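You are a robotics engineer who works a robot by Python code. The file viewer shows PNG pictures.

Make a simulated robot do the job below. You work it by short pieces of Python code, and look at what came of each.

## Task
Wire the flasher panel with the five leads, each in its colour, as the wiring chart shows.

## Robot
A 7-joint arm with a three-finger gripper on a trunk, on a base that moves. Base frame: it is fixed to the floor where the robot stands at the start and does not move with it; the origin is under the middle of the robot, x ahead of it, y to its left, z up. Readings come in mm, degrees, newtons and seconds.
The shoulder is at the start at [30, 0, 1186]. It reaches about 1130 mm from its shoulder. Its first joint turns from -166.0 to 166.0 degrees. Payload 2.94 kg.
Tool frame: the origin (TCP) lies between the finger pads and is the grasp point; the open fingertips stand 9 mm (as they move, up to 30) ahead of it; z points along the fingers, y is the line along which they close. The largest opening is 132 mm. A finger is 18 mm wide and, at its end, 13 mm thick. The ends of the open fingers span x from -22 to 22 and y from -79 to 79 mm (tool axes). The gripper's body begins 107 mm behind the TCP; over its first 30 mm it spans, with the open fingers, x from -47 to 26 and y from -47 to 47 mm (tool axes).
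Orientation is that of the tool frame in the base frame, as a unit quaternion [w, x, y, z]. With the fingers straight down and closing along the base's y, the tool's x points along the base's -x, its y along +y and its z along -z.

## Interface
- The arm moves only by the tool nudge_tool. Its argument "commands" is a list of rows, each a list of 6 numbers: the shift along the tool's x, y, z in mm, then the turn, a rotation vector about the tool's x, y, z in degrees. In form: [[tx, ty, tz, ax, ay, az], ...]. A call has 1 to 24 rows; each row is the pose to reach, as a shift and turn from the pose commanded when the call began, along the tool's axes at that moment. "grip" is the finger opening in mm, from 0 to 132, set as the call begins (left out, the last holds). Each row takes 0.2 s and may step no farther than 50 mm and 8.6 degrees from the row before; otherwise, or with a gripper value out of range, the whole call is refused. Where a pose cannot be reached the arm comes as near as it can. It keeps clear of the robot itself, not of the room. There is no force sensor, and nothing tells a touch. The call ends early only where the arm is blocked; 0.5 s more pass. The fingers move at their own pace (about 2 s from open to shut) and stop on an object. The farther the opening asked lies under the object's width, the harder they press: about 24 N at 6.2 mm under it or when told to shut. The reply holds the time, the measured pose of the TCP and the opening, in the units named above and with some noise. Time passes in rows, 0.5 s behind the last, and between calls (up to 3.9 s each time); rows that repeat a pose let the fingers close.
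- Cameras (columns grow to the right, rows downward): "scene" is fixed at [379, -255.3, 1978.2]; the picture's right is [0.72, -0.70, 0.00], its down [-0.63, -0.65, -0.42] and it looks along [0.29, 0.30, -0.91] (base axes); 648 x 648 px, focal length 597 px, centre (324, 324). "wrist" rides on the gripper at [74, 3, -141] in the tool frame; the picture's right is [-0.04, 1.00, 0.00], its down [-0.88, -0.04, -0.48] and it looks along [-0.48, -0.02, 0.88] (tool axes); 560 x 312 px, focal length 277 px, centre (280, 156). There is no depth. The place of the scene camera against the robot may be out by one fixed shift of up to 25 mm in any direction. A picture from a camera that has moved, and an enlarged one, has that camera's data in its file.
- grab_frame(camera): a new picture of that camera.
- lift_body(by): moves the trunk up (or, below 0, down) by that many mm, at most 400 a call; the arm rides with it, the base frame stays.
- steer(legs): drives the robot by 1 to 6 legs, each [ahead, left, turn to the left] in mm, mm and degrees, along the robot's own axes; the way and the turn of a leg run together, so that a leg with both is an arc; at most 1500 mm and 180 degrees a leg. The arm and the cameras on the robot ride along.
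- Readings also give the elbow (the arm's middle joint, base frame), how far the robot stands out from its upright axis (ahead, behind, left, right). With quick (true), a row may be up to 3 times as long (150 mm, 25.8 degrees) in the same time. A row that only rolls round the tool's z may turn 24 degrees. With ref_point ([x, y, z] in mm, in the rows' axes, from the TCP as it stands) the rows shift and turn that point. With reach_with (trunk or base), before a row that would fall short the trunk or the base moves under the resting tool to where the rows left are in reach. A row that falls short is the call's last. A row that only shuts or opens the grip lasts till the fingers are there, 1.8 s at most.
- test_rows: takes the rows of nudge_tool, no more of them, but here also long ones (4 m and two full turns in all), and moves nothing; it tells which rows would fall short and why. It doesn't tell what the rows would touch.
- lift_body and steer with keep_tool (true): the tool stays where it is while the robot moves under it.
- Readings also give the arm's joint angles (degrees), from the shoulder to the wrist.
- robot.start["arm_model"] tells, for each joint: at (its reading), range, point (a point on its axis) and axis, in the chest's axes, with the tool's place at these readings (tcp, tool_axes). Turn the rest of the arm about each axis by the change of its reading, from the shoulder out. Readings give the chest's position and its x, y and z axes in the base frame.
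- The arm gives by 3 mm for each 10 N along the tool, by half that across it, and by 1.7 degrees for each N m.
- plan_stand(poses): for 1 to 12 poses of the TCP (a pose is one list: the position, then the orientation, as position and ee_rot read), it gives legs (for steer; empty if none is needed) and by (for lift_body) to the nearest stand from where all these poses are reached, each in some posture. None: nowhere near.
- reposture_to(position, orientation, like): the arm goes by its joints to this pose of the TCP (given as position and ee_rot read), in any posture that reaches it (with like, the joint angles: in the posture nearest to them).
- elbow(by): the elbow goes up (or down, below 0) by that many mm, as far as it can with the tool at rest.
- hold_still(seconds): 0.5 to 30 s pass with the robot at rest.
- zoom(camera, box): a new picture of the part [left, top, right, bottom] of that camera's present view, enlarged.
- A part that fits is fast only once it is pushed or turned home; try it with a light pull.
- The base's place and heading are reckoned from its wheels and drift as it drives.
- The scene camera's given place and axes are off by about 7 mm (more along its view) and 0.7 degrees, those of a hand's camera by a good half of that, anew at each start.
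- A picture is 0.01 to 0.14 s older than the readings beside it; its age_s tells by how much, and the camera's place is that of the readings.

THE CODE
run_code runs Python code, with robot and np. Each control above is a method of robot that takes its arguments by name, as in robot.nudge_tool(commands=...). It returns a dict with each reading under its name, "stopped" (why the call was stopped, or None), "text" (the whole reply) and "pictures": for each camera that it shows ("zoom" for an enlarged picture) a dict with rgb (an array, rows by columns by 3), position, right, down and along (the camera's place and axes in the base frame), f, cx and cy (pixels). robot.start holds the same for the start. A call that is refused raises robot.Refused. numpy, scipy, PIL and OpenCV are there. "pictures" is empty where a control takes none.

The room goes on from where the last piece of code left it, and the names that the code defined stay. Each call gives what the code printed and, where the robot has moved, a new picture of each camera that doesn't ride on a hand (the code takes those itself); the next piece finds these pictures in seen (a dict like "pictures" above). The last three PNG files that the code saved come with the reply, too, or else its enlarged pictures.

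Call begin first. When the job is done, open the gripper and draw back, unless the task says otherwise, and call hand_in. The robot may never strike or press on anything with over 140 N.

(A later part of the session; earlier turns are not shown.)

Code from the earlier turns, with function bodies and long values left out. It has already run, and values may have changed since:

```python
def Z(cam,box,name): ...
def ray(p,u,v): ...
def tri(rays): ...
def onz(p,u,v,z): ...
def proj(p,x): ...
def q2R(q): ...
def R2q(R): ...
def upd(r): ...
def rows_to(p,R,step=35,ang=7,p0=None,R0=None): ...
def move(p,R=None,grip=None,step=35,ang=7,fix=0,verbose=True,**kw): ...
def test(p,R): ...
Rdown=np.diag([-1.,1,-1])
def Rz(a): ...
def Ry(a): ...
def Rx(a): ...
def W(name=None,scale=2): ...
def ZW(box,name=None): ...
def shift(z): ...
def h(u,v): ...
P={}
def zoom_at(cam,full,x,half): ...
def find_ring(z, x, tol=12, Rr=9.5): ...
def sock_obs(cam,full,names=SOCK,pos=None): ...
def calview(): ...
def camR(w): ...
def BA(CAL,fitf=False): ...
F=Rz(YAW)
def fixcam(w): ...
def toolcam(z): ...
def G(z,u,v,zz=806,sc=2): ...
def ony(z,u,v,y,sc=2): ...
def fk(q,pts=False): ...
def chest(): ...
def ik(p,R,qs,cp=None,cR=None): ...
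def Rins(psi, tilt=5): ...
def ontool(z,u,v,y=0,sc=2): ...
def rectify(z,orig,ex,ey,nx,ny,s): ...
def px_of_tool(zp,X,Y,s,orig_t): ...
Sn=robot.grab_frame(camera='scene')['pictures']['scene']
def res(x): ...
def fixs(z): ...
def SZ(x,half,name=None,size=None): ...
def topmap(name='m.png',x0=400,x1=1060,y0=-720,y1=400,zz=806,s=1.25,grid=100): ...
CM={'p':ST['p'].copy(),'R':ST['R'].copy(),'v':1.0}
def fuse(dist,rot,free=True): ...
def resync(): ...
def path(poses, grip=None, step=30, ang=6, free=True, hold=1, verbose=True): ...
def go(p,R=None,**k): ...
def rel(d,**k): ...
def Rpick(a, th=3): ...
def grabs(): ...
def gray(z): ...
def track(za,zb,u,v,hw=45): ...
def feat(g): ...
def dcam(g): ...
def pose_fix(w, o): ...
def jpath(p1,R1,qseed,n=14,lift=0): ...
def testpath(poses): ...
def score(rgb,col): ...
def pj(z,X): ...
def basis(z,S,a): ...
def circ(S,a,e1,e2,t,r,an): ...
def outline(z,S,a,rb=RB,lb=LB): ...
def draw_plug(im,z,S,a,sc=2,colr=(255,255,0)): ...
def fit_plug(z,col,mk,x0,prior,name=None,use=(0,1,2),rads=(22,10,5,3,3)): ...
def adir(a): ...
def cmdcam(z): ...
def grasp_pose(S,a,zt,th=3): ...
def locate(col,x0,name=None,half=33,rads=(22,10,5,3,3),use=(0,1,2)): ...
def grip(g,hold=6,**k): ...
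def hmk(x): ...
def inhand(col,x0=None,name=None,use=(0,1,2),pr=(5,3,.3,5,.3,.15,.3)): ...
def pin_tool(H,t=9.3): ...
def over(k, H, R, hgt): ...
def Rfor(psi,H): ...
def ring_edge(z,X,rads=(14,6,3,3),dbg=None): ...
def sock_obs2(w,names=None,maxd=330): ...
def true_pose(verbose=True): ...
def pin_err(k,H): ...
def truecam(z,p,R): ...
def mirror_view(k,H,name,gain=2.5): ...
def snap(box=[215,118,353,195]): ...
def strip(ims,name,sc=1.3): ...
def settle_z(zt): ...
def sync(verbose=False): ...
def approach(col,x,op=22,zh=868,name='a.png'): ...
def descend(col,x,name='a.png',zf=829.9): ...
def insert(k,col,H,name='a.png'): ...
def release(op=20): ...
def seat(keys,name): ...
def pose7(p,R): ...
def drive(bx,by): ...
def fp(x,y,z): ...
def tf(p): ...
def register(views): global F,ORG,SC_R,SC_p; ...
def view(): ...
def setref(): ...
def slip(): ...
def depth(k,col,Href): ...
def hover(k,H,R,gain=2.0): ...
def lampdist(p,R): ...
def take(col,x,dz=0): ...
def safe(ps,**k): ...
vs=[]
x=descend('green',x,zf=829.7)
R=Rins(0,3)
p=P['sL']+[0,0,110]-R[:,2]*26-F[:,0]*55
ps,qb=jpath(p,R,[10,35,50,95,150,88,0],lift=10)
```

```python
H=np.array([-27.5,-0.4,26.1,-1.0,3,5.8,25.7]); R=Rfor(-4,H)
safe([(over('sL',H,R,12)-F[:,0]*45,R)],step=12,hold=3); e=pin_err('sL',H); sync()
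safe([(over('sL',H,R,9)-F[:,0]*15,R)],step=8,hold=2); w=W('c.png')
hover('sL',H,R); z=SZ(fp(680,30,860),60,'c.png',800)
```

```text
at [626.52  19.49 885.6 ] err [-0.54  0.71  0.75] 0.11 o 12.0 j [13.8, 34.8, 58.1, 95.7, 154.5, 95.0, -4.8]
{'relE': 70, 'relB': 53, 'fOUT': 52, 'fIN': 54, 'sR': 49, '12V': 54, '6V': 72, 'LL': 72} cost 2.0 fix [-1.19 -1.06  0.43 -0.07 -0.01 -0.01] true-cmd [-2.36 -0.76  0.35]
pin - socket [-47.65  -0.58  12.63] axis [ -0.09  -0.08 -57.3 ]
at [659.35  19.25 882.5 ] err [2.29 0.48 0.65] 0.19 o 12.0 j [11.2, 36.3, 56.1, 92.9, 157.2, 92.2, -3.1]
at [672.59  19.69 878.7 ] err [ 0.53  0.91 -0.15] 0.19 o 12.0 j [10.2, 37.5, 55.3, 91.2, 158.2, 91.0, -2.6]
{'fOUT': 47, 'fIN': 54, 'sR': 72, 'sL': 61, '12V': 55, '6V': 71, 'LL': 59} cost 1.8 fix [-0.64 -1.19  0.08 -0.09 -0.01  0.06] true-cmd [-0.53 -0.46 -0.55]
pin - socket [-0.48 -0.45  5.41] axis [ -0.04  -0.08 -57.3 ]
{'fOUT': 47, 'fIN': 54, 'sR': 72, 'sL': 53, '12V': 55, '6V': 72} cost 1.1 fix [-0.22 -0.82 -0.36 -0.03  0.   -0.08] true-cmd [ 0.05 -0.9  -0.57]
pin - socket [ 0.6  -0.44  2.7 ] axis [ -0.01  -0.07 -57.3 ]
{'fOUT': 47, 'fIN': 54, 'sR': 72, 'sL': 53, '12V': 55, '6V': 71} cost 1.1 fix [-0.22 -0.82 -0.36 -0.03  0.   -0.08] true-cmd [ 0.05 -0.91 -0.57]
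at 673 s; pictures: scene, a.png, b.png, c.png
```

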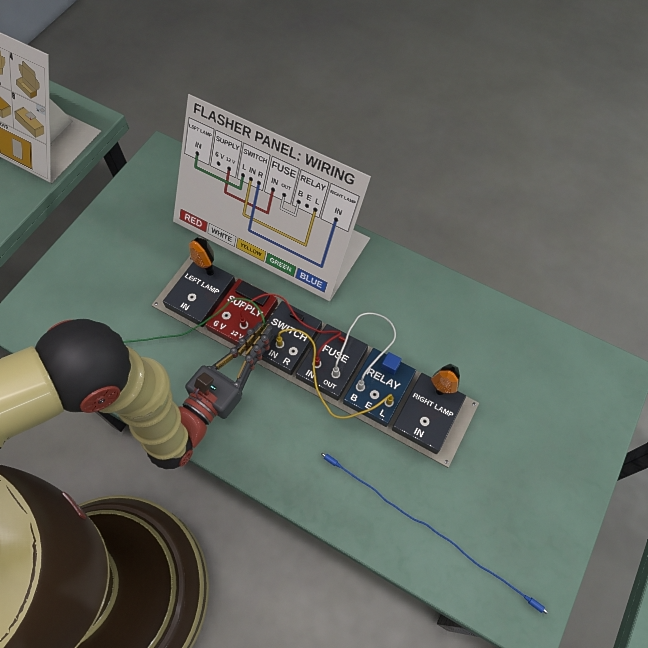

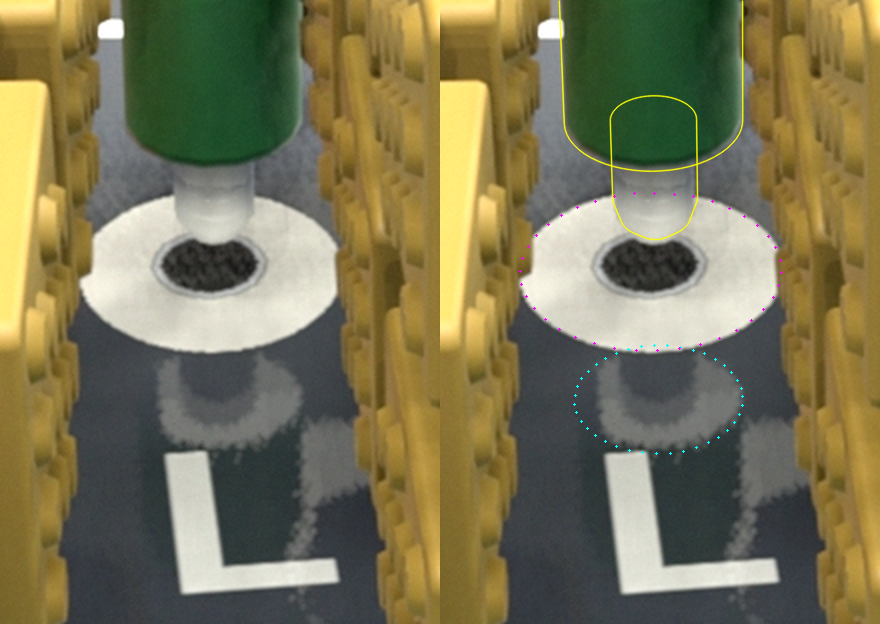

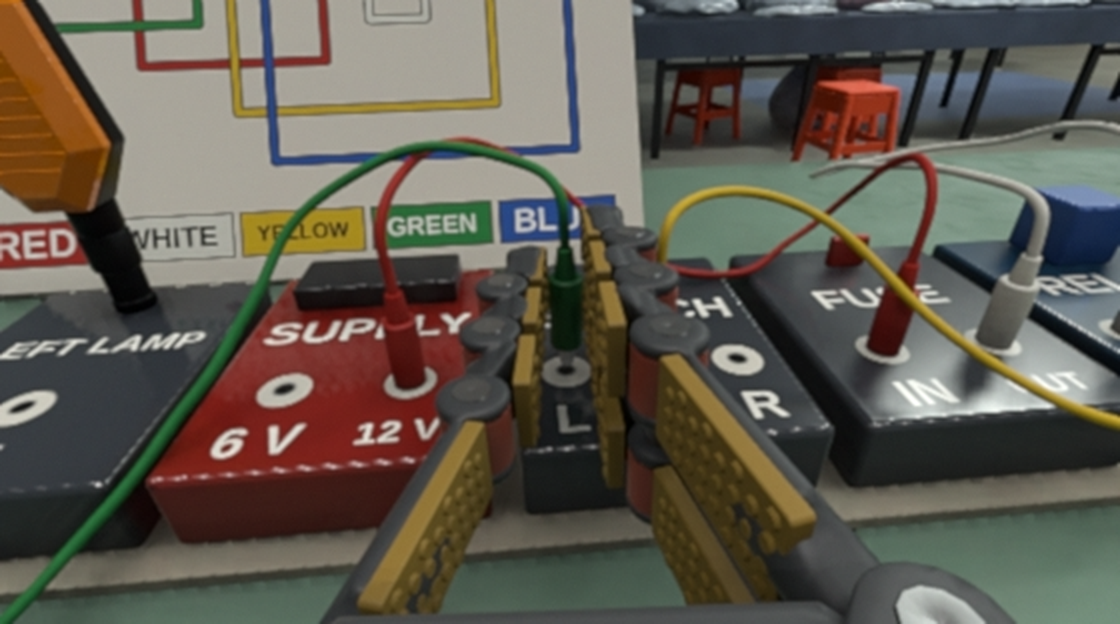

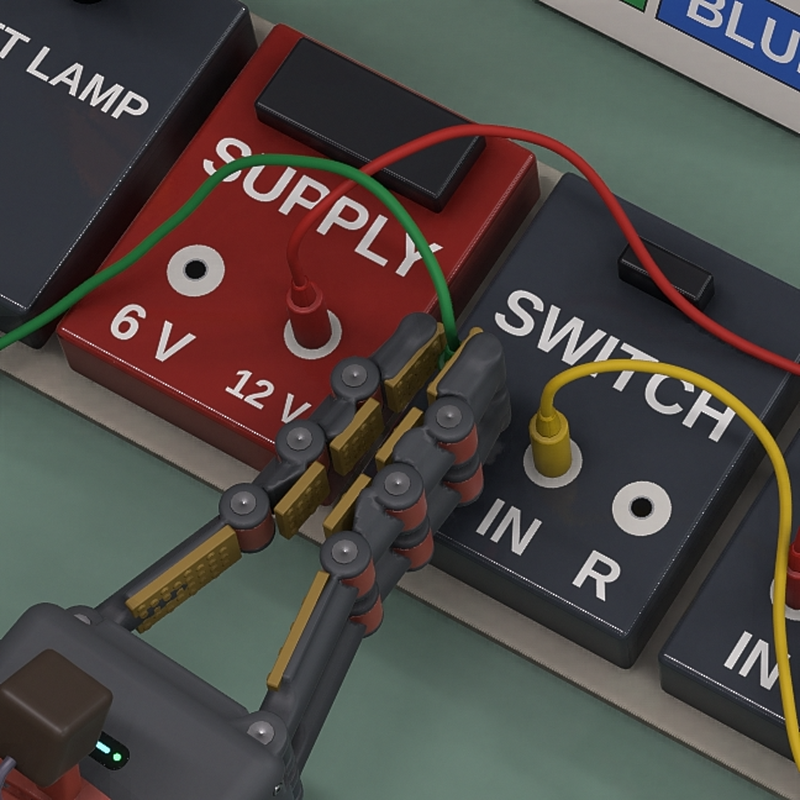

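```python
ok=insert('sL','green',H); print(ok)
def release2(op=18):
    grip(op); go(CM['p']-CM['R'][:,2]*45+[0,0,4],step=8,free=False,verbose=False); go(CM['p']-CM['R'][:,2]*15+[0,0,30],step=12)
if ok:
    release2(); seat(['sL'],'b.png'); w=W('c.png')
```

```text
{'fOUT': 47, 'fIN': 54, 'sR': 72, 'sL': 53, '12V': 55, '6V': 72} cost 1.1 fix [-0.22 -0.83 -0.36 -0.03  0.   -0.07] true-cmd [ 0.05 -0.91 -0.57]
pin - socket [ 0.6  -0.45  2.7 ] axis [ -0.01  -0.07 -57.3 ]
{'fOUT': 40, 'fIN': 54, 'sR': 71, 'sL': 57, '12V': 55, '6V': 72} cost 1.8 fix [-0.93 -0.9  -0.29 -0.08  0.   -0.06] true-cmd [-0.69 -1.43 -0.51]
pin - socket [-0.57 -0.61  0.89] axis [  0.08  -0.07 -57.3 ]
shoulder-socket [0.05 0.02 7.55] lag [0.21 0.11 1.  ] slip [-0.16  0.    0.98] o 12.0 6
shoulder-socket [ 0.55 -0.03  5.71] lag [0.63 0.04 1.44] slip [0.   0.   0.99] o 12.0 6
shoulder-socket [0.91 0.03 4.5 ] lag [0.9  0.15 2.65] slip [0.   0.   0.98] o 12.0 6
shoulder-socket [ 1.09 -0.05  3.76] lag [0.94 0.04 4.14] slip [0.16 0.   0.99] o 12.0 6
shoulder-socket [ 1.55 -0.25  0.01] lag [ 1.44 -0.27  2.78] slip [0.32 0.   0.98] o 12.0 4
shoulder-socket [ 1.55 -0.23  0.01] lag [ 1.4  -0.19  4.23] slip [0.32 0.   0.99] o 12.0 4
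pull
shoulder-socket [ 1.24 -0.09 -0.13] lag [ 1.44 -0.03 -1.28] slip [0.16 0.   0.98] o 12.0 5
shoulder-socket [ 1.28 -0.09 -0.22] lag [ 1.12 -0.03  4.15] slip [0.16 0.   0.98] o 12.0 4
shoulder-socket [ 1.29 -0.09 -0.22] lag [ 1.38 -0.03  0.52] slip [0.16 0.   0.98] o 12.0 5
True
at [675.04  20.23 863.7 ] err [3.19 1.52 1.14] 0.48 o 17.9 j [10.3, 40.0, 55.6, 88.9, 157.6, 91.7, -2.9]
at [614.45  22.77 899.8 ] err [ 2.37 -0.28  0.14] 0.54 o 17.9 j [14.6, 32.3, 58.8, 98.2, 153.2, 95.8, -5.4]
{'relE': 72, 'relB': 55, 'fOUT': 56, 'fIN': 55, 'sL': 54, '6V': 72, 'LL': 72} cost 1.2 fix [-0.7  -1.03 -0.71 -0.02  0.02 -0.  ] true-cmd [-0.8  -0.66 -1.2 ]
at 687 s; pictures: scene, a.png, b.png, c.png
```

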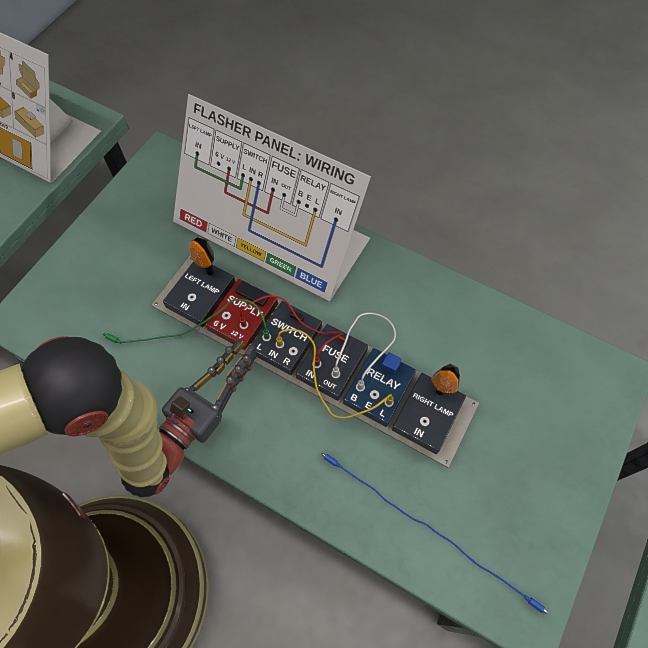

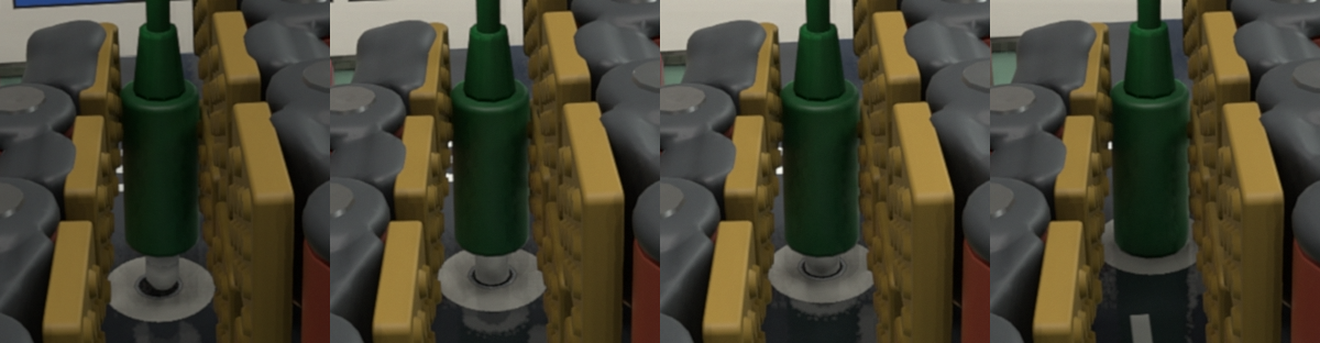

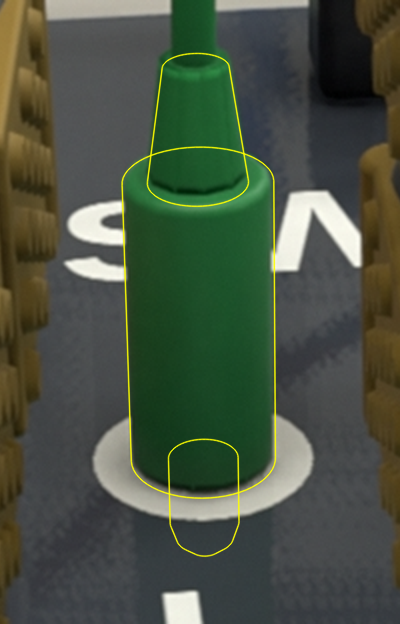

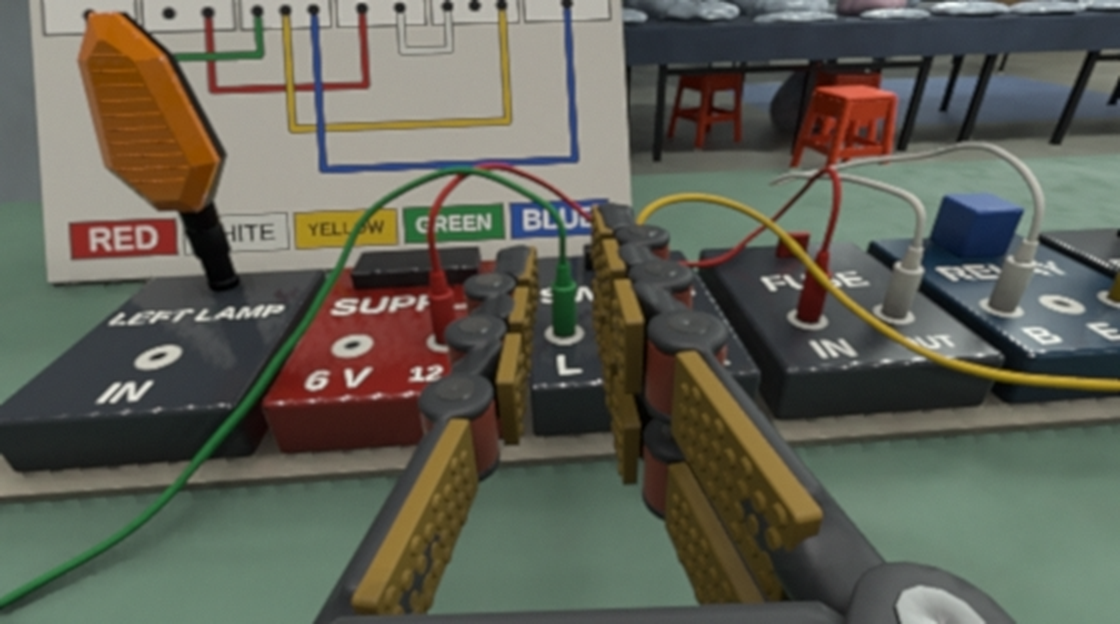

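```python
rel([-10,0,110])
ps,qb=jpath(fp(560,-20,1030),Rpick(-90),[10,10,30,100,0,35,70]); safe(ps)
topmap('m.png',x0=400,x1=800,y0=0,y1=420,s=2,grid=50)
```

```text
at [ 602.82   23.22 1007.5 ] err [-0.07  0.27 -2.21] 0.29 o 17.9 j [15.8, 15.8, 54.4, 112.6, 152.2, 89.9, -2.5]
at [ 561.3   -20.25 1032.4 ] err [-0.72  0.65  2.4 ] 0.36 o 17.9 j [7.2, 8.7, 28.8, 96.5, -4.2, 44.7, 69.7]
at 696 s; pictures: scene, m.png
```

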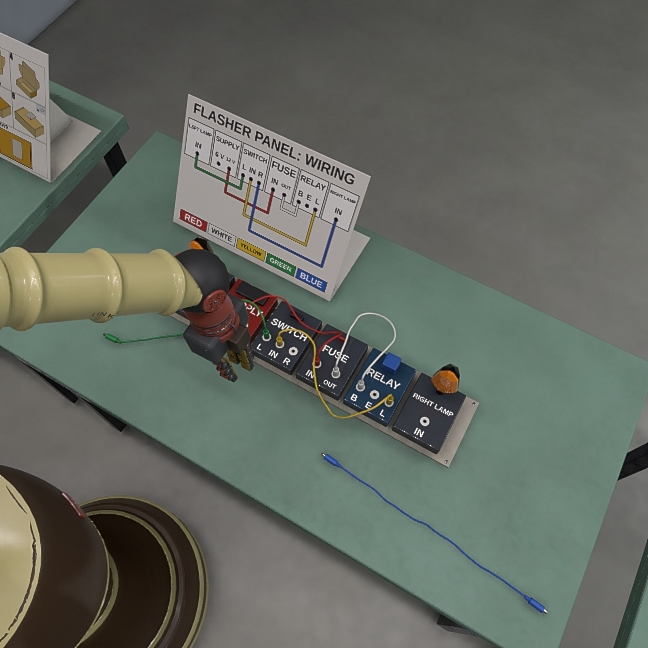

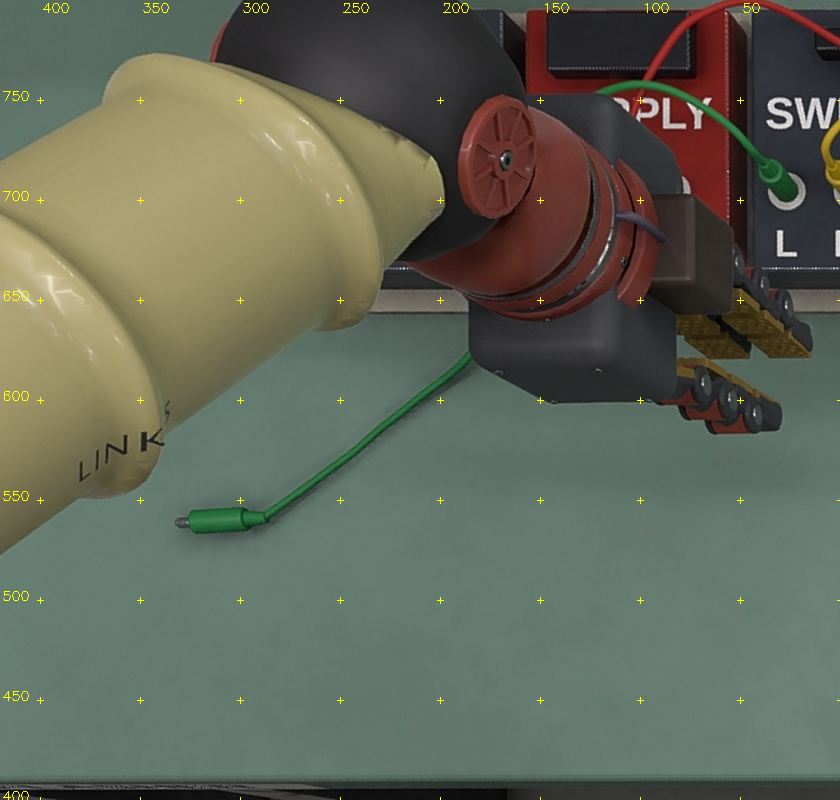

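```python
safe([(fp(550,140,1020),Rpick(0)),(fp(540,296,960),Rpick(93))],grip=24)
x=approach('green',[539,323,93],op=24); x=descend('green',x); w=W('b.png')
```

```text
Traceback (most recent call last):
  File "code87", line 2, in <module>
    safe([(fp(550,140,1020),Rpick(0)),(fp(540,296,960),Rpick(93))],grip=24)
    ~~~~^^^^^^^^^^^^^^^^^^^^^^^^^^^^^^^^^^^^^^^^^^^^^^^^^^^^^^^^^^^^^^^^^^^
  File "code73", line 4, in safe
    if not t.startswith('every'): raise RuntimeError(t)
                                  ^^^^^^^^^^^^^^^^^^^^^
RuntimeError: would fall short: row 2 (row 2: joint 7 at its end (1 is at the shoulder); short by 62.0 mm and 99.0 degrees; another posture of the arm reaches the last pose; with reach_with the robot looks for a place from which the rows are in reach)
at 696 s; pictures: scene
```

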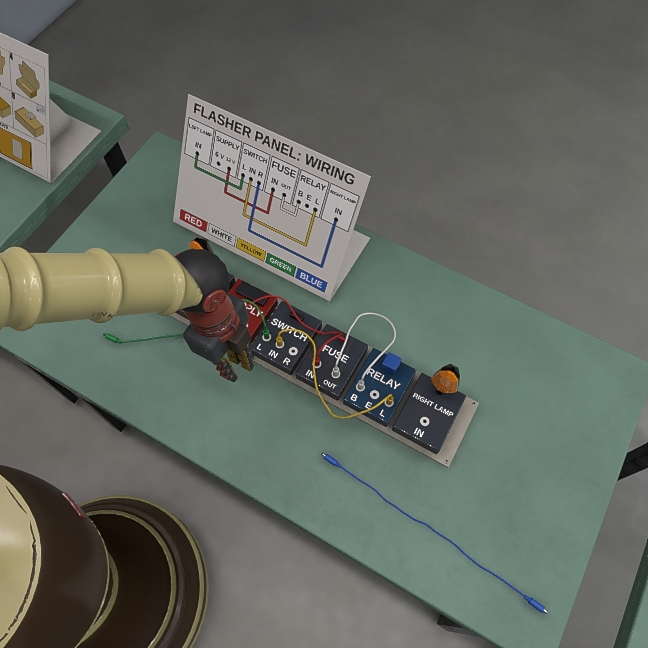

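```python
safe([(fp(550,140,1020),Rpick(0))],grip=24); safe([(fp(540,296,960),Rpick(93))])
x=approach('green',[539,323,93],op=24); x=descend('green',x); w=W('b.png')
```

```text
at [ 551.39  139.4  1020.1 ] err [-0.63  0.3   0.1 ] 0.23 o 24.2 j [-8.0, 1.6, 31.5, 105.7, 0.6, 38.1, -8.5]
at [542.81 295.34 959.1 ] err [ 0.78  0.23 -0.9 ] 0.22 o 24.2 j [-25.4, 6.3, 35.8, 103.2, 5.1, 34.1, -87.8]
at [543.55 295.02 868.2 ] err [1.05 1.03 0.2 ] 0.09 o 24.2 j [-25.3, 14.4, 40.9, 99.8, 7.0, 24.5, -89.9]
green [539.1  324.42  93.5    5.78  25.65] 0.02 53 in tool [-25.78   0.36  64.43] [-1.    0.01  0.05]
green [539.45 323.97  93.5    5.75  25.52] 0.2 53 in tool [-25.81  -0.51  41.42] [-1.    0.    0.05]
green [539.28 323.24  93.44   5.72  25.37] 0.19 53 in tool [-25.65   0.32  30.58] [-1.   -0.    0.05]
sync None [542.99 294.24 829.9 ]
green [539.9  323.61  93.3    5.72  25.39] 0.23 53 in tool [-27.16  -0.64  26.26] [-1.   -0.    0.05]
at 708 s; pictures: scene, a.png, b.png
```

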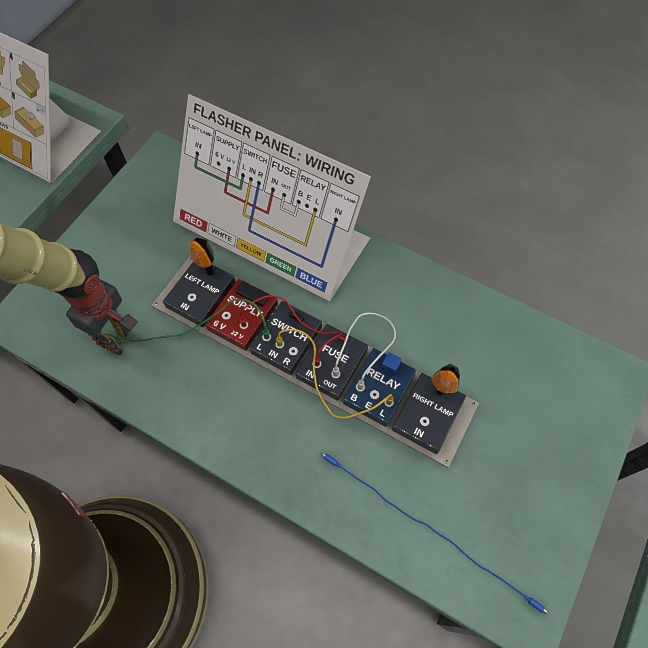

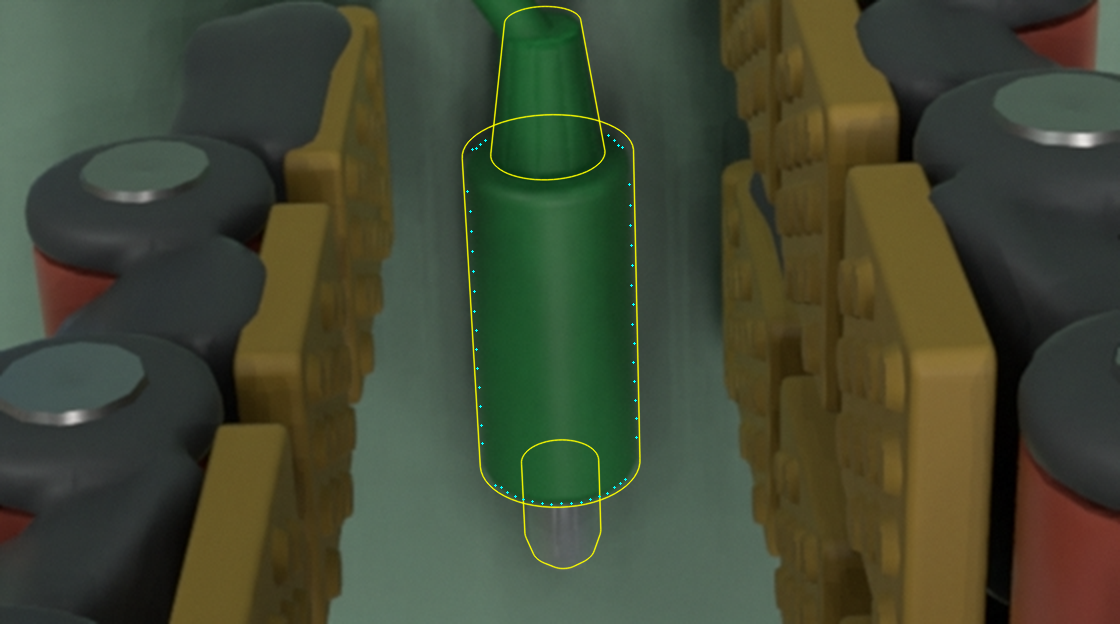

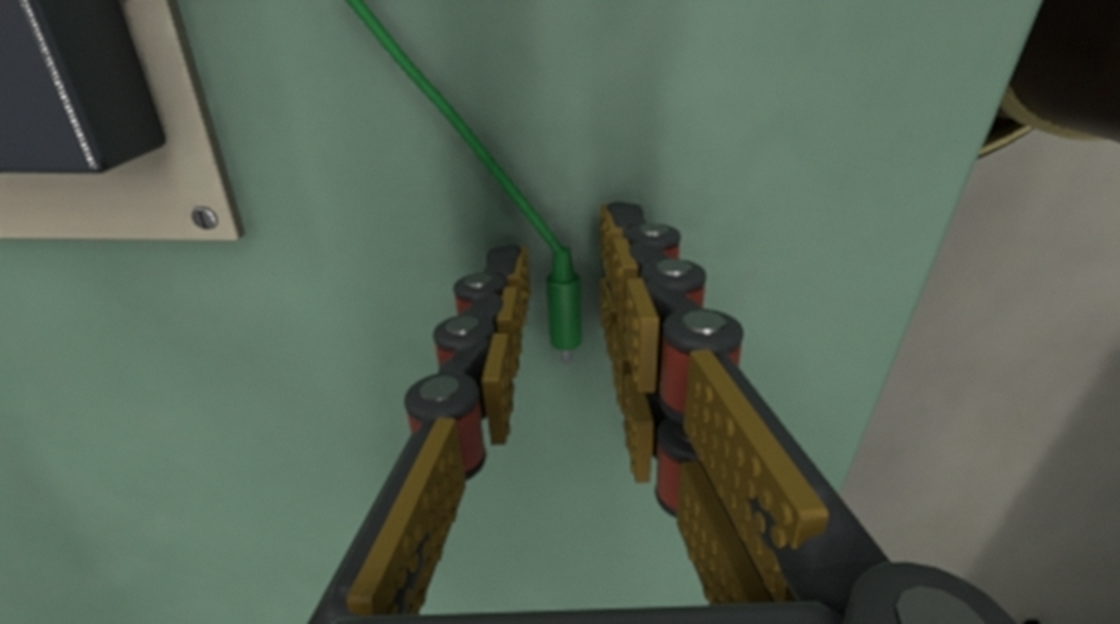

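```python
print('neighbour chart foot',tf(onz(fixs(Sn),50,180,810)))
H0=take('green',x,-0.7)
safe([(fp(570,260,880),Rpick(98)),(fp(610,215,950),Rpick(100))],step=16)
R=Rins(-28,3); p=P['LL']+[0,0,110]-R[:,2]*26-F[:,0]*25
ps,qb=jpath(p,R,[-35,35,50,95,-130,88,0],lift=10); print(qb,min(lampdist(*a) for a in ps),testpath(ps+[(p-[0,0,85]+F[:,0]*25,R)]))
assert min(lampdist(*a) for a in ps)>25
safe(ps,step=20,ang=4); w=W('b.png'); z=SZ(fp(680,130,870),80,'c.png',900)
```

```text
neighbour chart foot [795.79 698.77 810.  ]
zin 25.559055476313315 None
at [543.72 293.82 830.7 ] err [ 0.73 -0.42  1.5 ] 0.47 o 11.6 j [-24.9, 18.1, 43.0, 97.5, 9.5, 21.2, -93.3]
in hand [-27.4   -0.29  26.    -0.83   3.     5.61  25.53] 0.27 53
at [613.98 213.21 948.7 ] err [ 1.96 -0.89 -1.3 ] 0.59 o 12.0 j [-15.3, 14.6, 34.2, 92.7, 5.3, 39.2, -104.5]
[ -37.99   51.63   15.    123.04 -129.85   93.27    7.57] 57 every row is in reach
at [648.1  217.81 945.7 ] err [-0.56  0.45 -0.26] 0.24 o 12.0 j [-38.4, 27.5, 55.5, 97.8, -129.2, 87.6, 0.7]
at 725 s; pictures: scene, a.png, b.png, c.png
```

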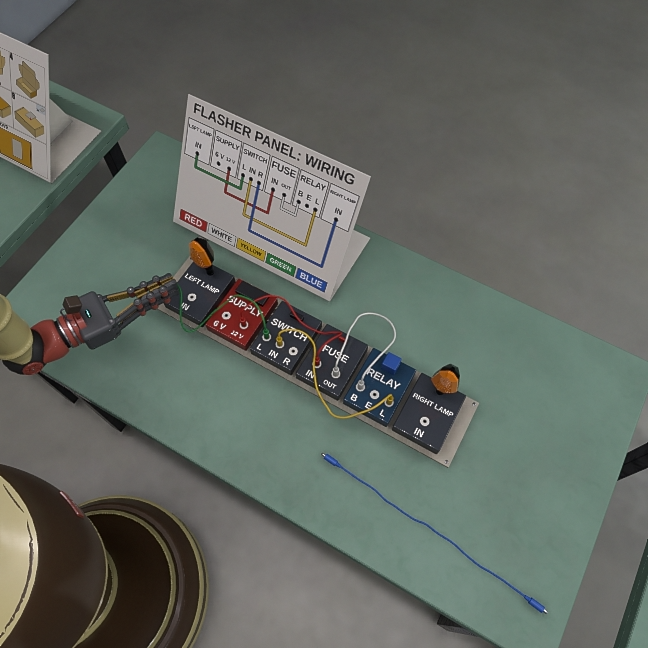

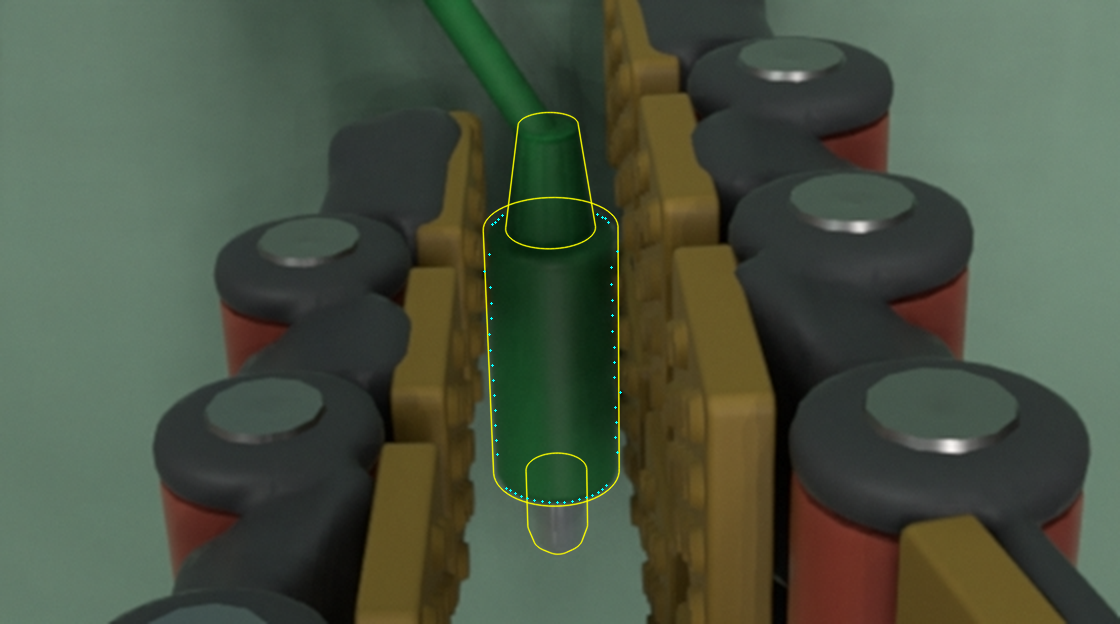

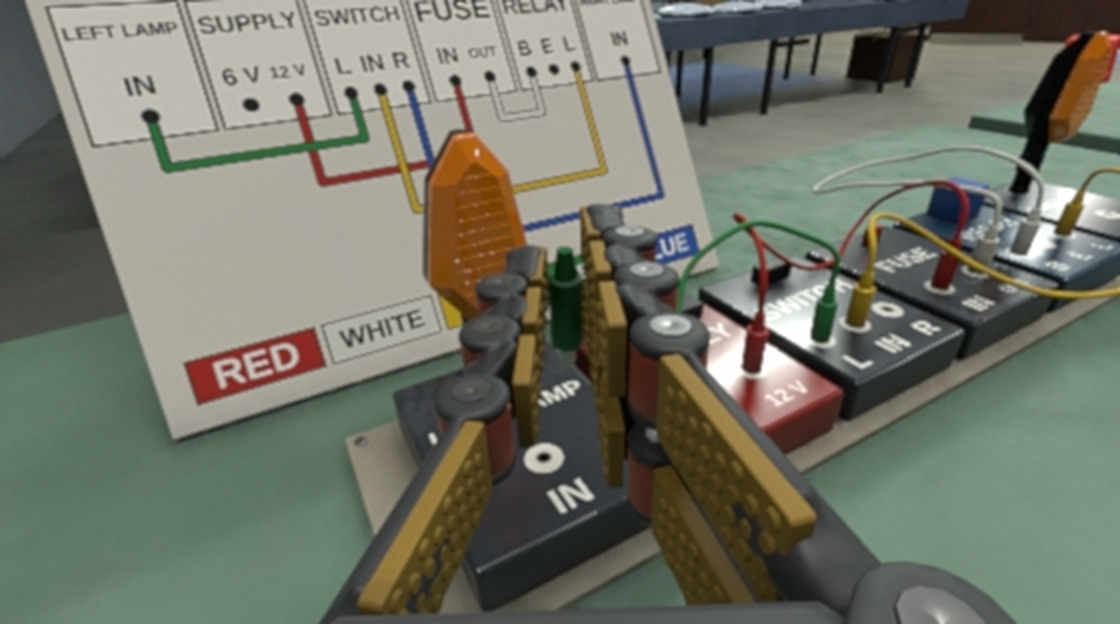

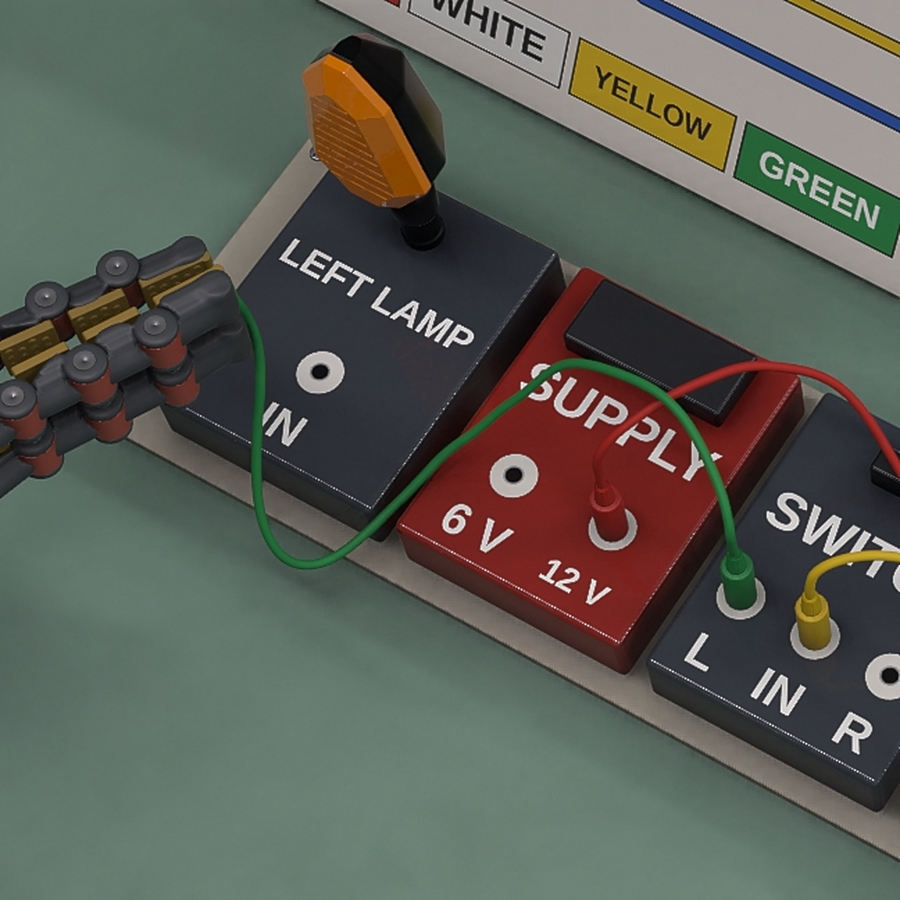

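```python
H=np.array([-27.4,-0.35,26.0,-0.9,3,5.8,25.7]); R=Rfor(-28,H)
safe([(over('LL',H,R,40),R)],step=10); z=SZ(fp(680,170,860),60,'b.png',700)
safe([(over('LL',H,R,14),R)],step=8); z=SZ(fp(680,170,860),60,'c.png',700); w=W('a.png')
```

```text
at [674.45 217.47 913.9 ] err [-0.53  0.7   1.27] 0.27 o 12.0 j [-36.7, 33.4, 54.8, 91.9, -131.3, 87.1, -0.4]
at [674.35 216.04 886.7 ] err [-0.63 -0.73  0.07] 0.36 o 12.0 j [-36.6, 37.0, 55.4, 88.9, -131.5, 87.8, 0.5]
at 727 s; pictures: scene, b.png, c.png, a.png
```

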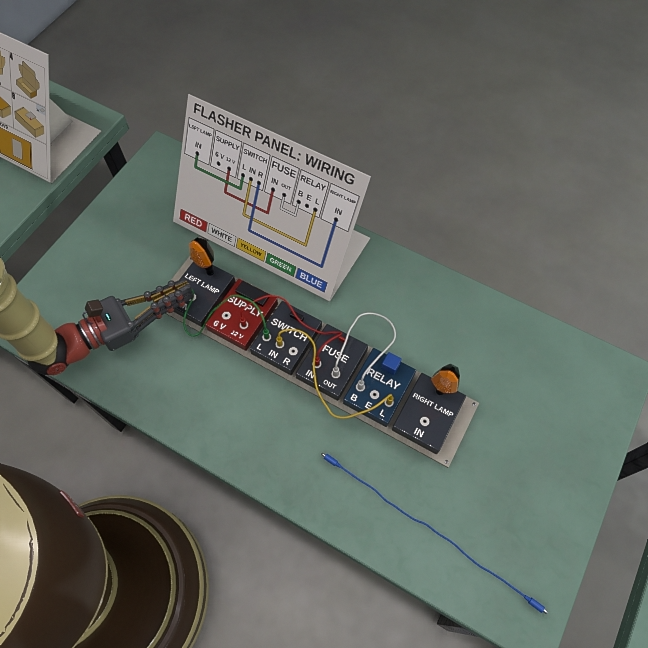

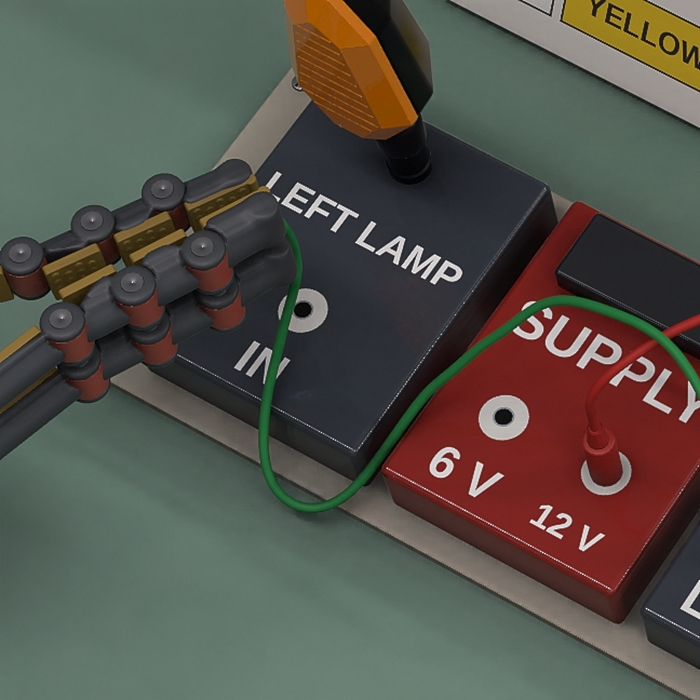

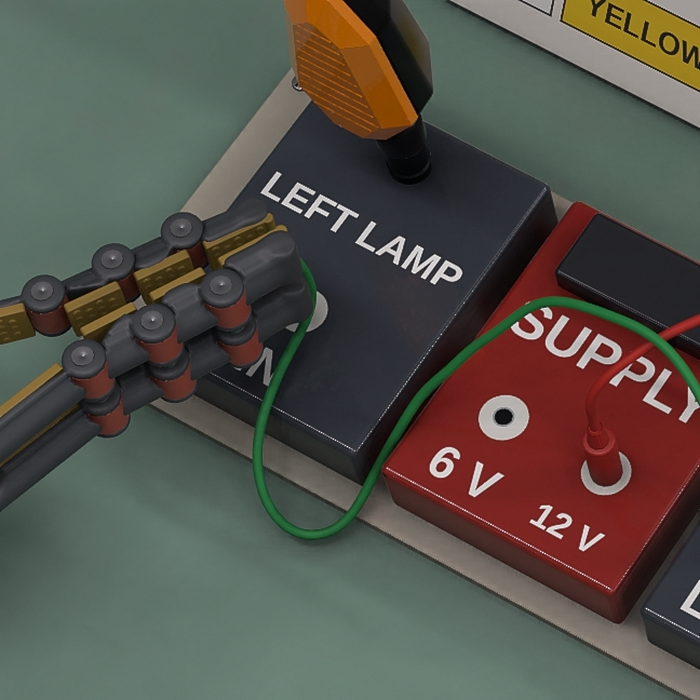

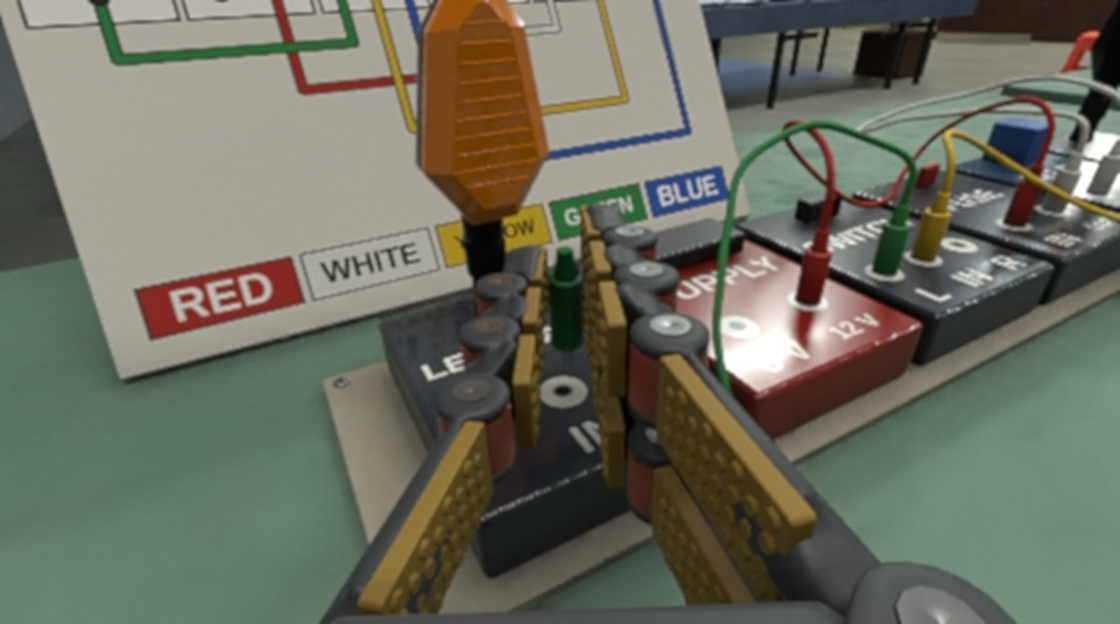

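```python
hover('LL',H,R); z=SZ(fp(680,170,860),54,'c.png',700)
```

```text
at [675.57 217.04 877.9 ] err [ 0.6   0.27 -0.73] 0.24 o 12.0 j [-36.6, 38.6, 55.5, 87.6, -131.4, 88.5, 0.5]
{'fIN': 53, 'sR': 61, 'sIN': 55, 'sL': 54, '12V': 49, '6V': 58, 'LL': 55} cost 1.7 fix [-1.29 -0.57  0.18 -0.03  0.   -0.07] true-cmd [-2.26 -0.73  0.  ]
pin - socket [-2.04 -0.8   5.9 ] axis [  0.08  -0.27 -57.3 ]
{'fIN': 55, 'sR': 59, 'sIN': 54, 'sL': 56, '12V': 54, '6V': 57, 'LL': 52} cost 1.6 fix [-1.33 -0.99 -0.1  -0.01  0.01 -0.02] true-cmd [-2.43 -0.69 -0.29]
pin - socket [-0.12  0.03  2.44] axis [  0.15  -0.27 -57.3 ]
{'fIN': 55, 'sR': 59, 'sIN': 54, 'sL': 56, '12V': 52, '6V': 56, 'LL': 53} cost 1.9 fix [-1.29 -0.95 -0.13 -0.01  0.01 -0.03] true-cmd [-2.39 -0.69 -0.31]
at 729 s; pictures: scene, a.png, b.png, c.png
```

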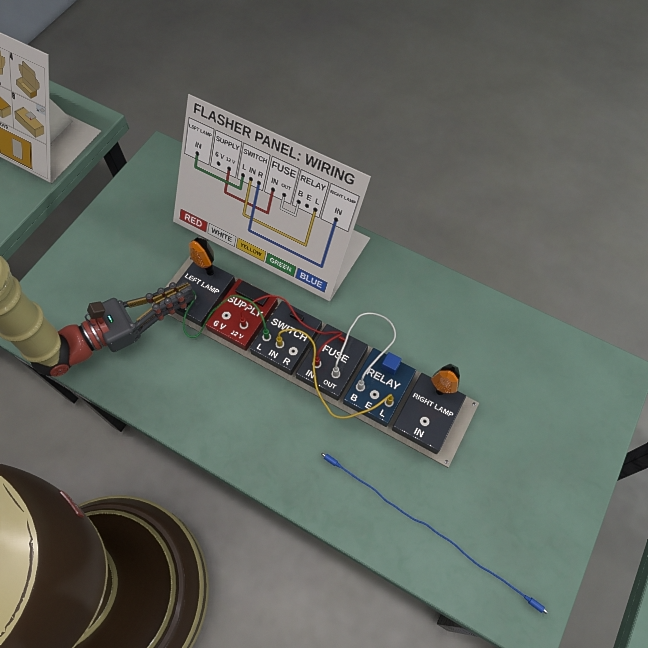

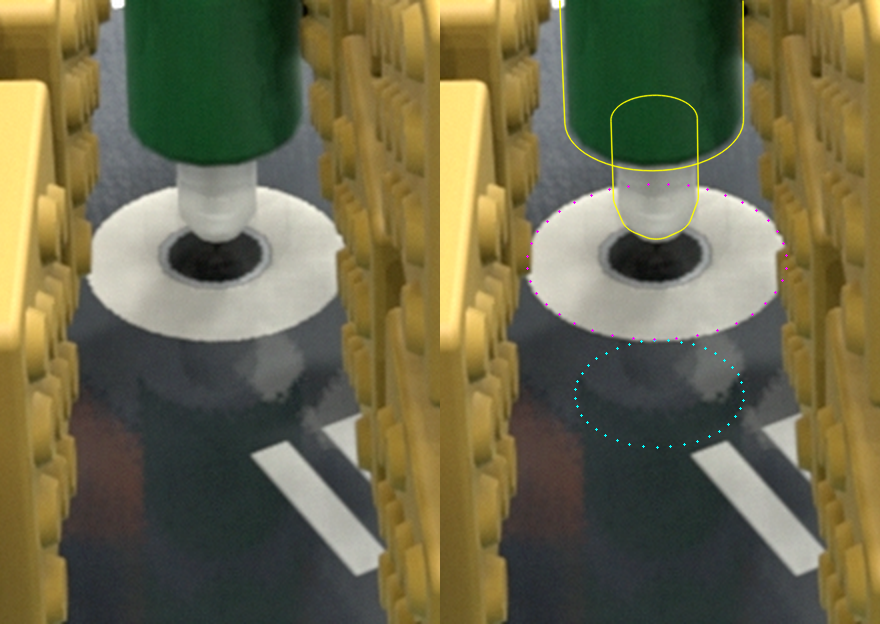

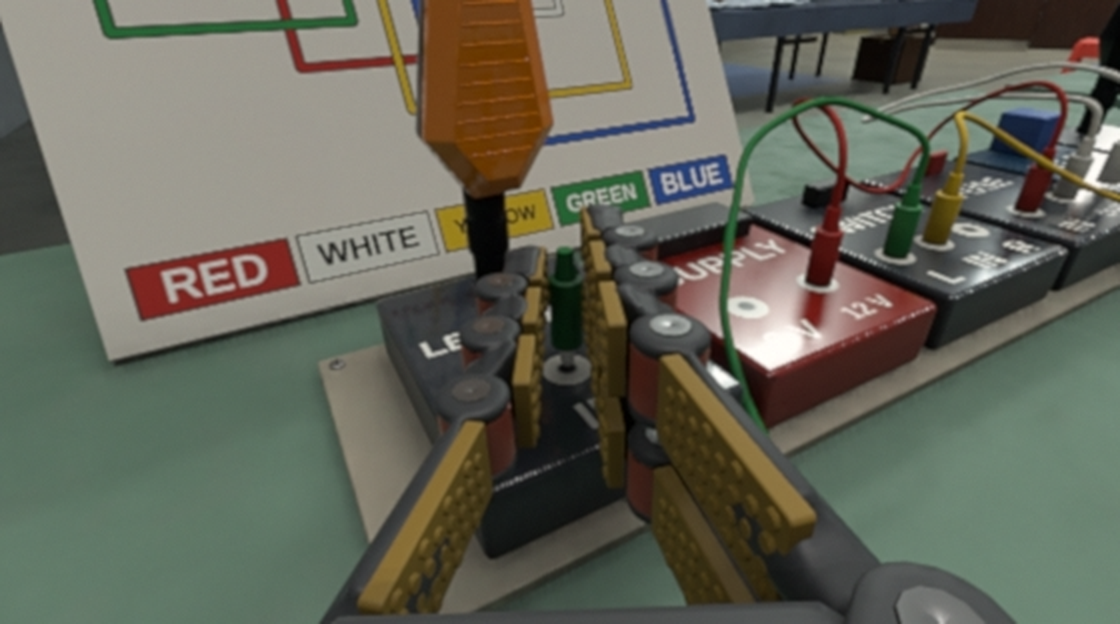

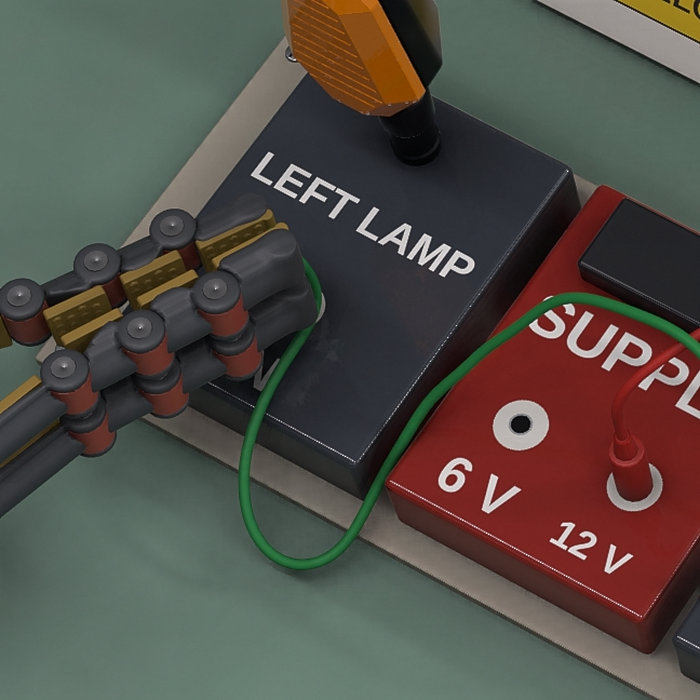

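```python
rel([-4,2,2.5],free=False,hold=3,verbose=False)
mirror_view('LL',H,'a.png',gain=3.5)
H2=H.copy(); H2[2]+=1.8; H2[0]-=1.1
mirror_view('LL',H2,'b.png',gain=3.5)
```

```text
{'fIN': 55, 'sR': 61, 'sIN': 55, 'sL': 55, '12V': 52, '6V': 57, 'LL': 56} cost 2.0 fix [-0.95 -0.55 -0.21 -0.13 -0.    0.05] true-cmd [-1.68 -0.55 -0.32]
{'fIN': 55, 'sR': 61, 'sIN': 55, 'sL': 55, '12V': 53, '6V': 56, 'LL': 56} cost 2.1 fix [-0.94 -0.54 -0.22 -0.13 -0.    0.04] true-cmd [-1.67 -0.54 -0.33]
at 730 s; pictures: scene, a.png, b.png
```

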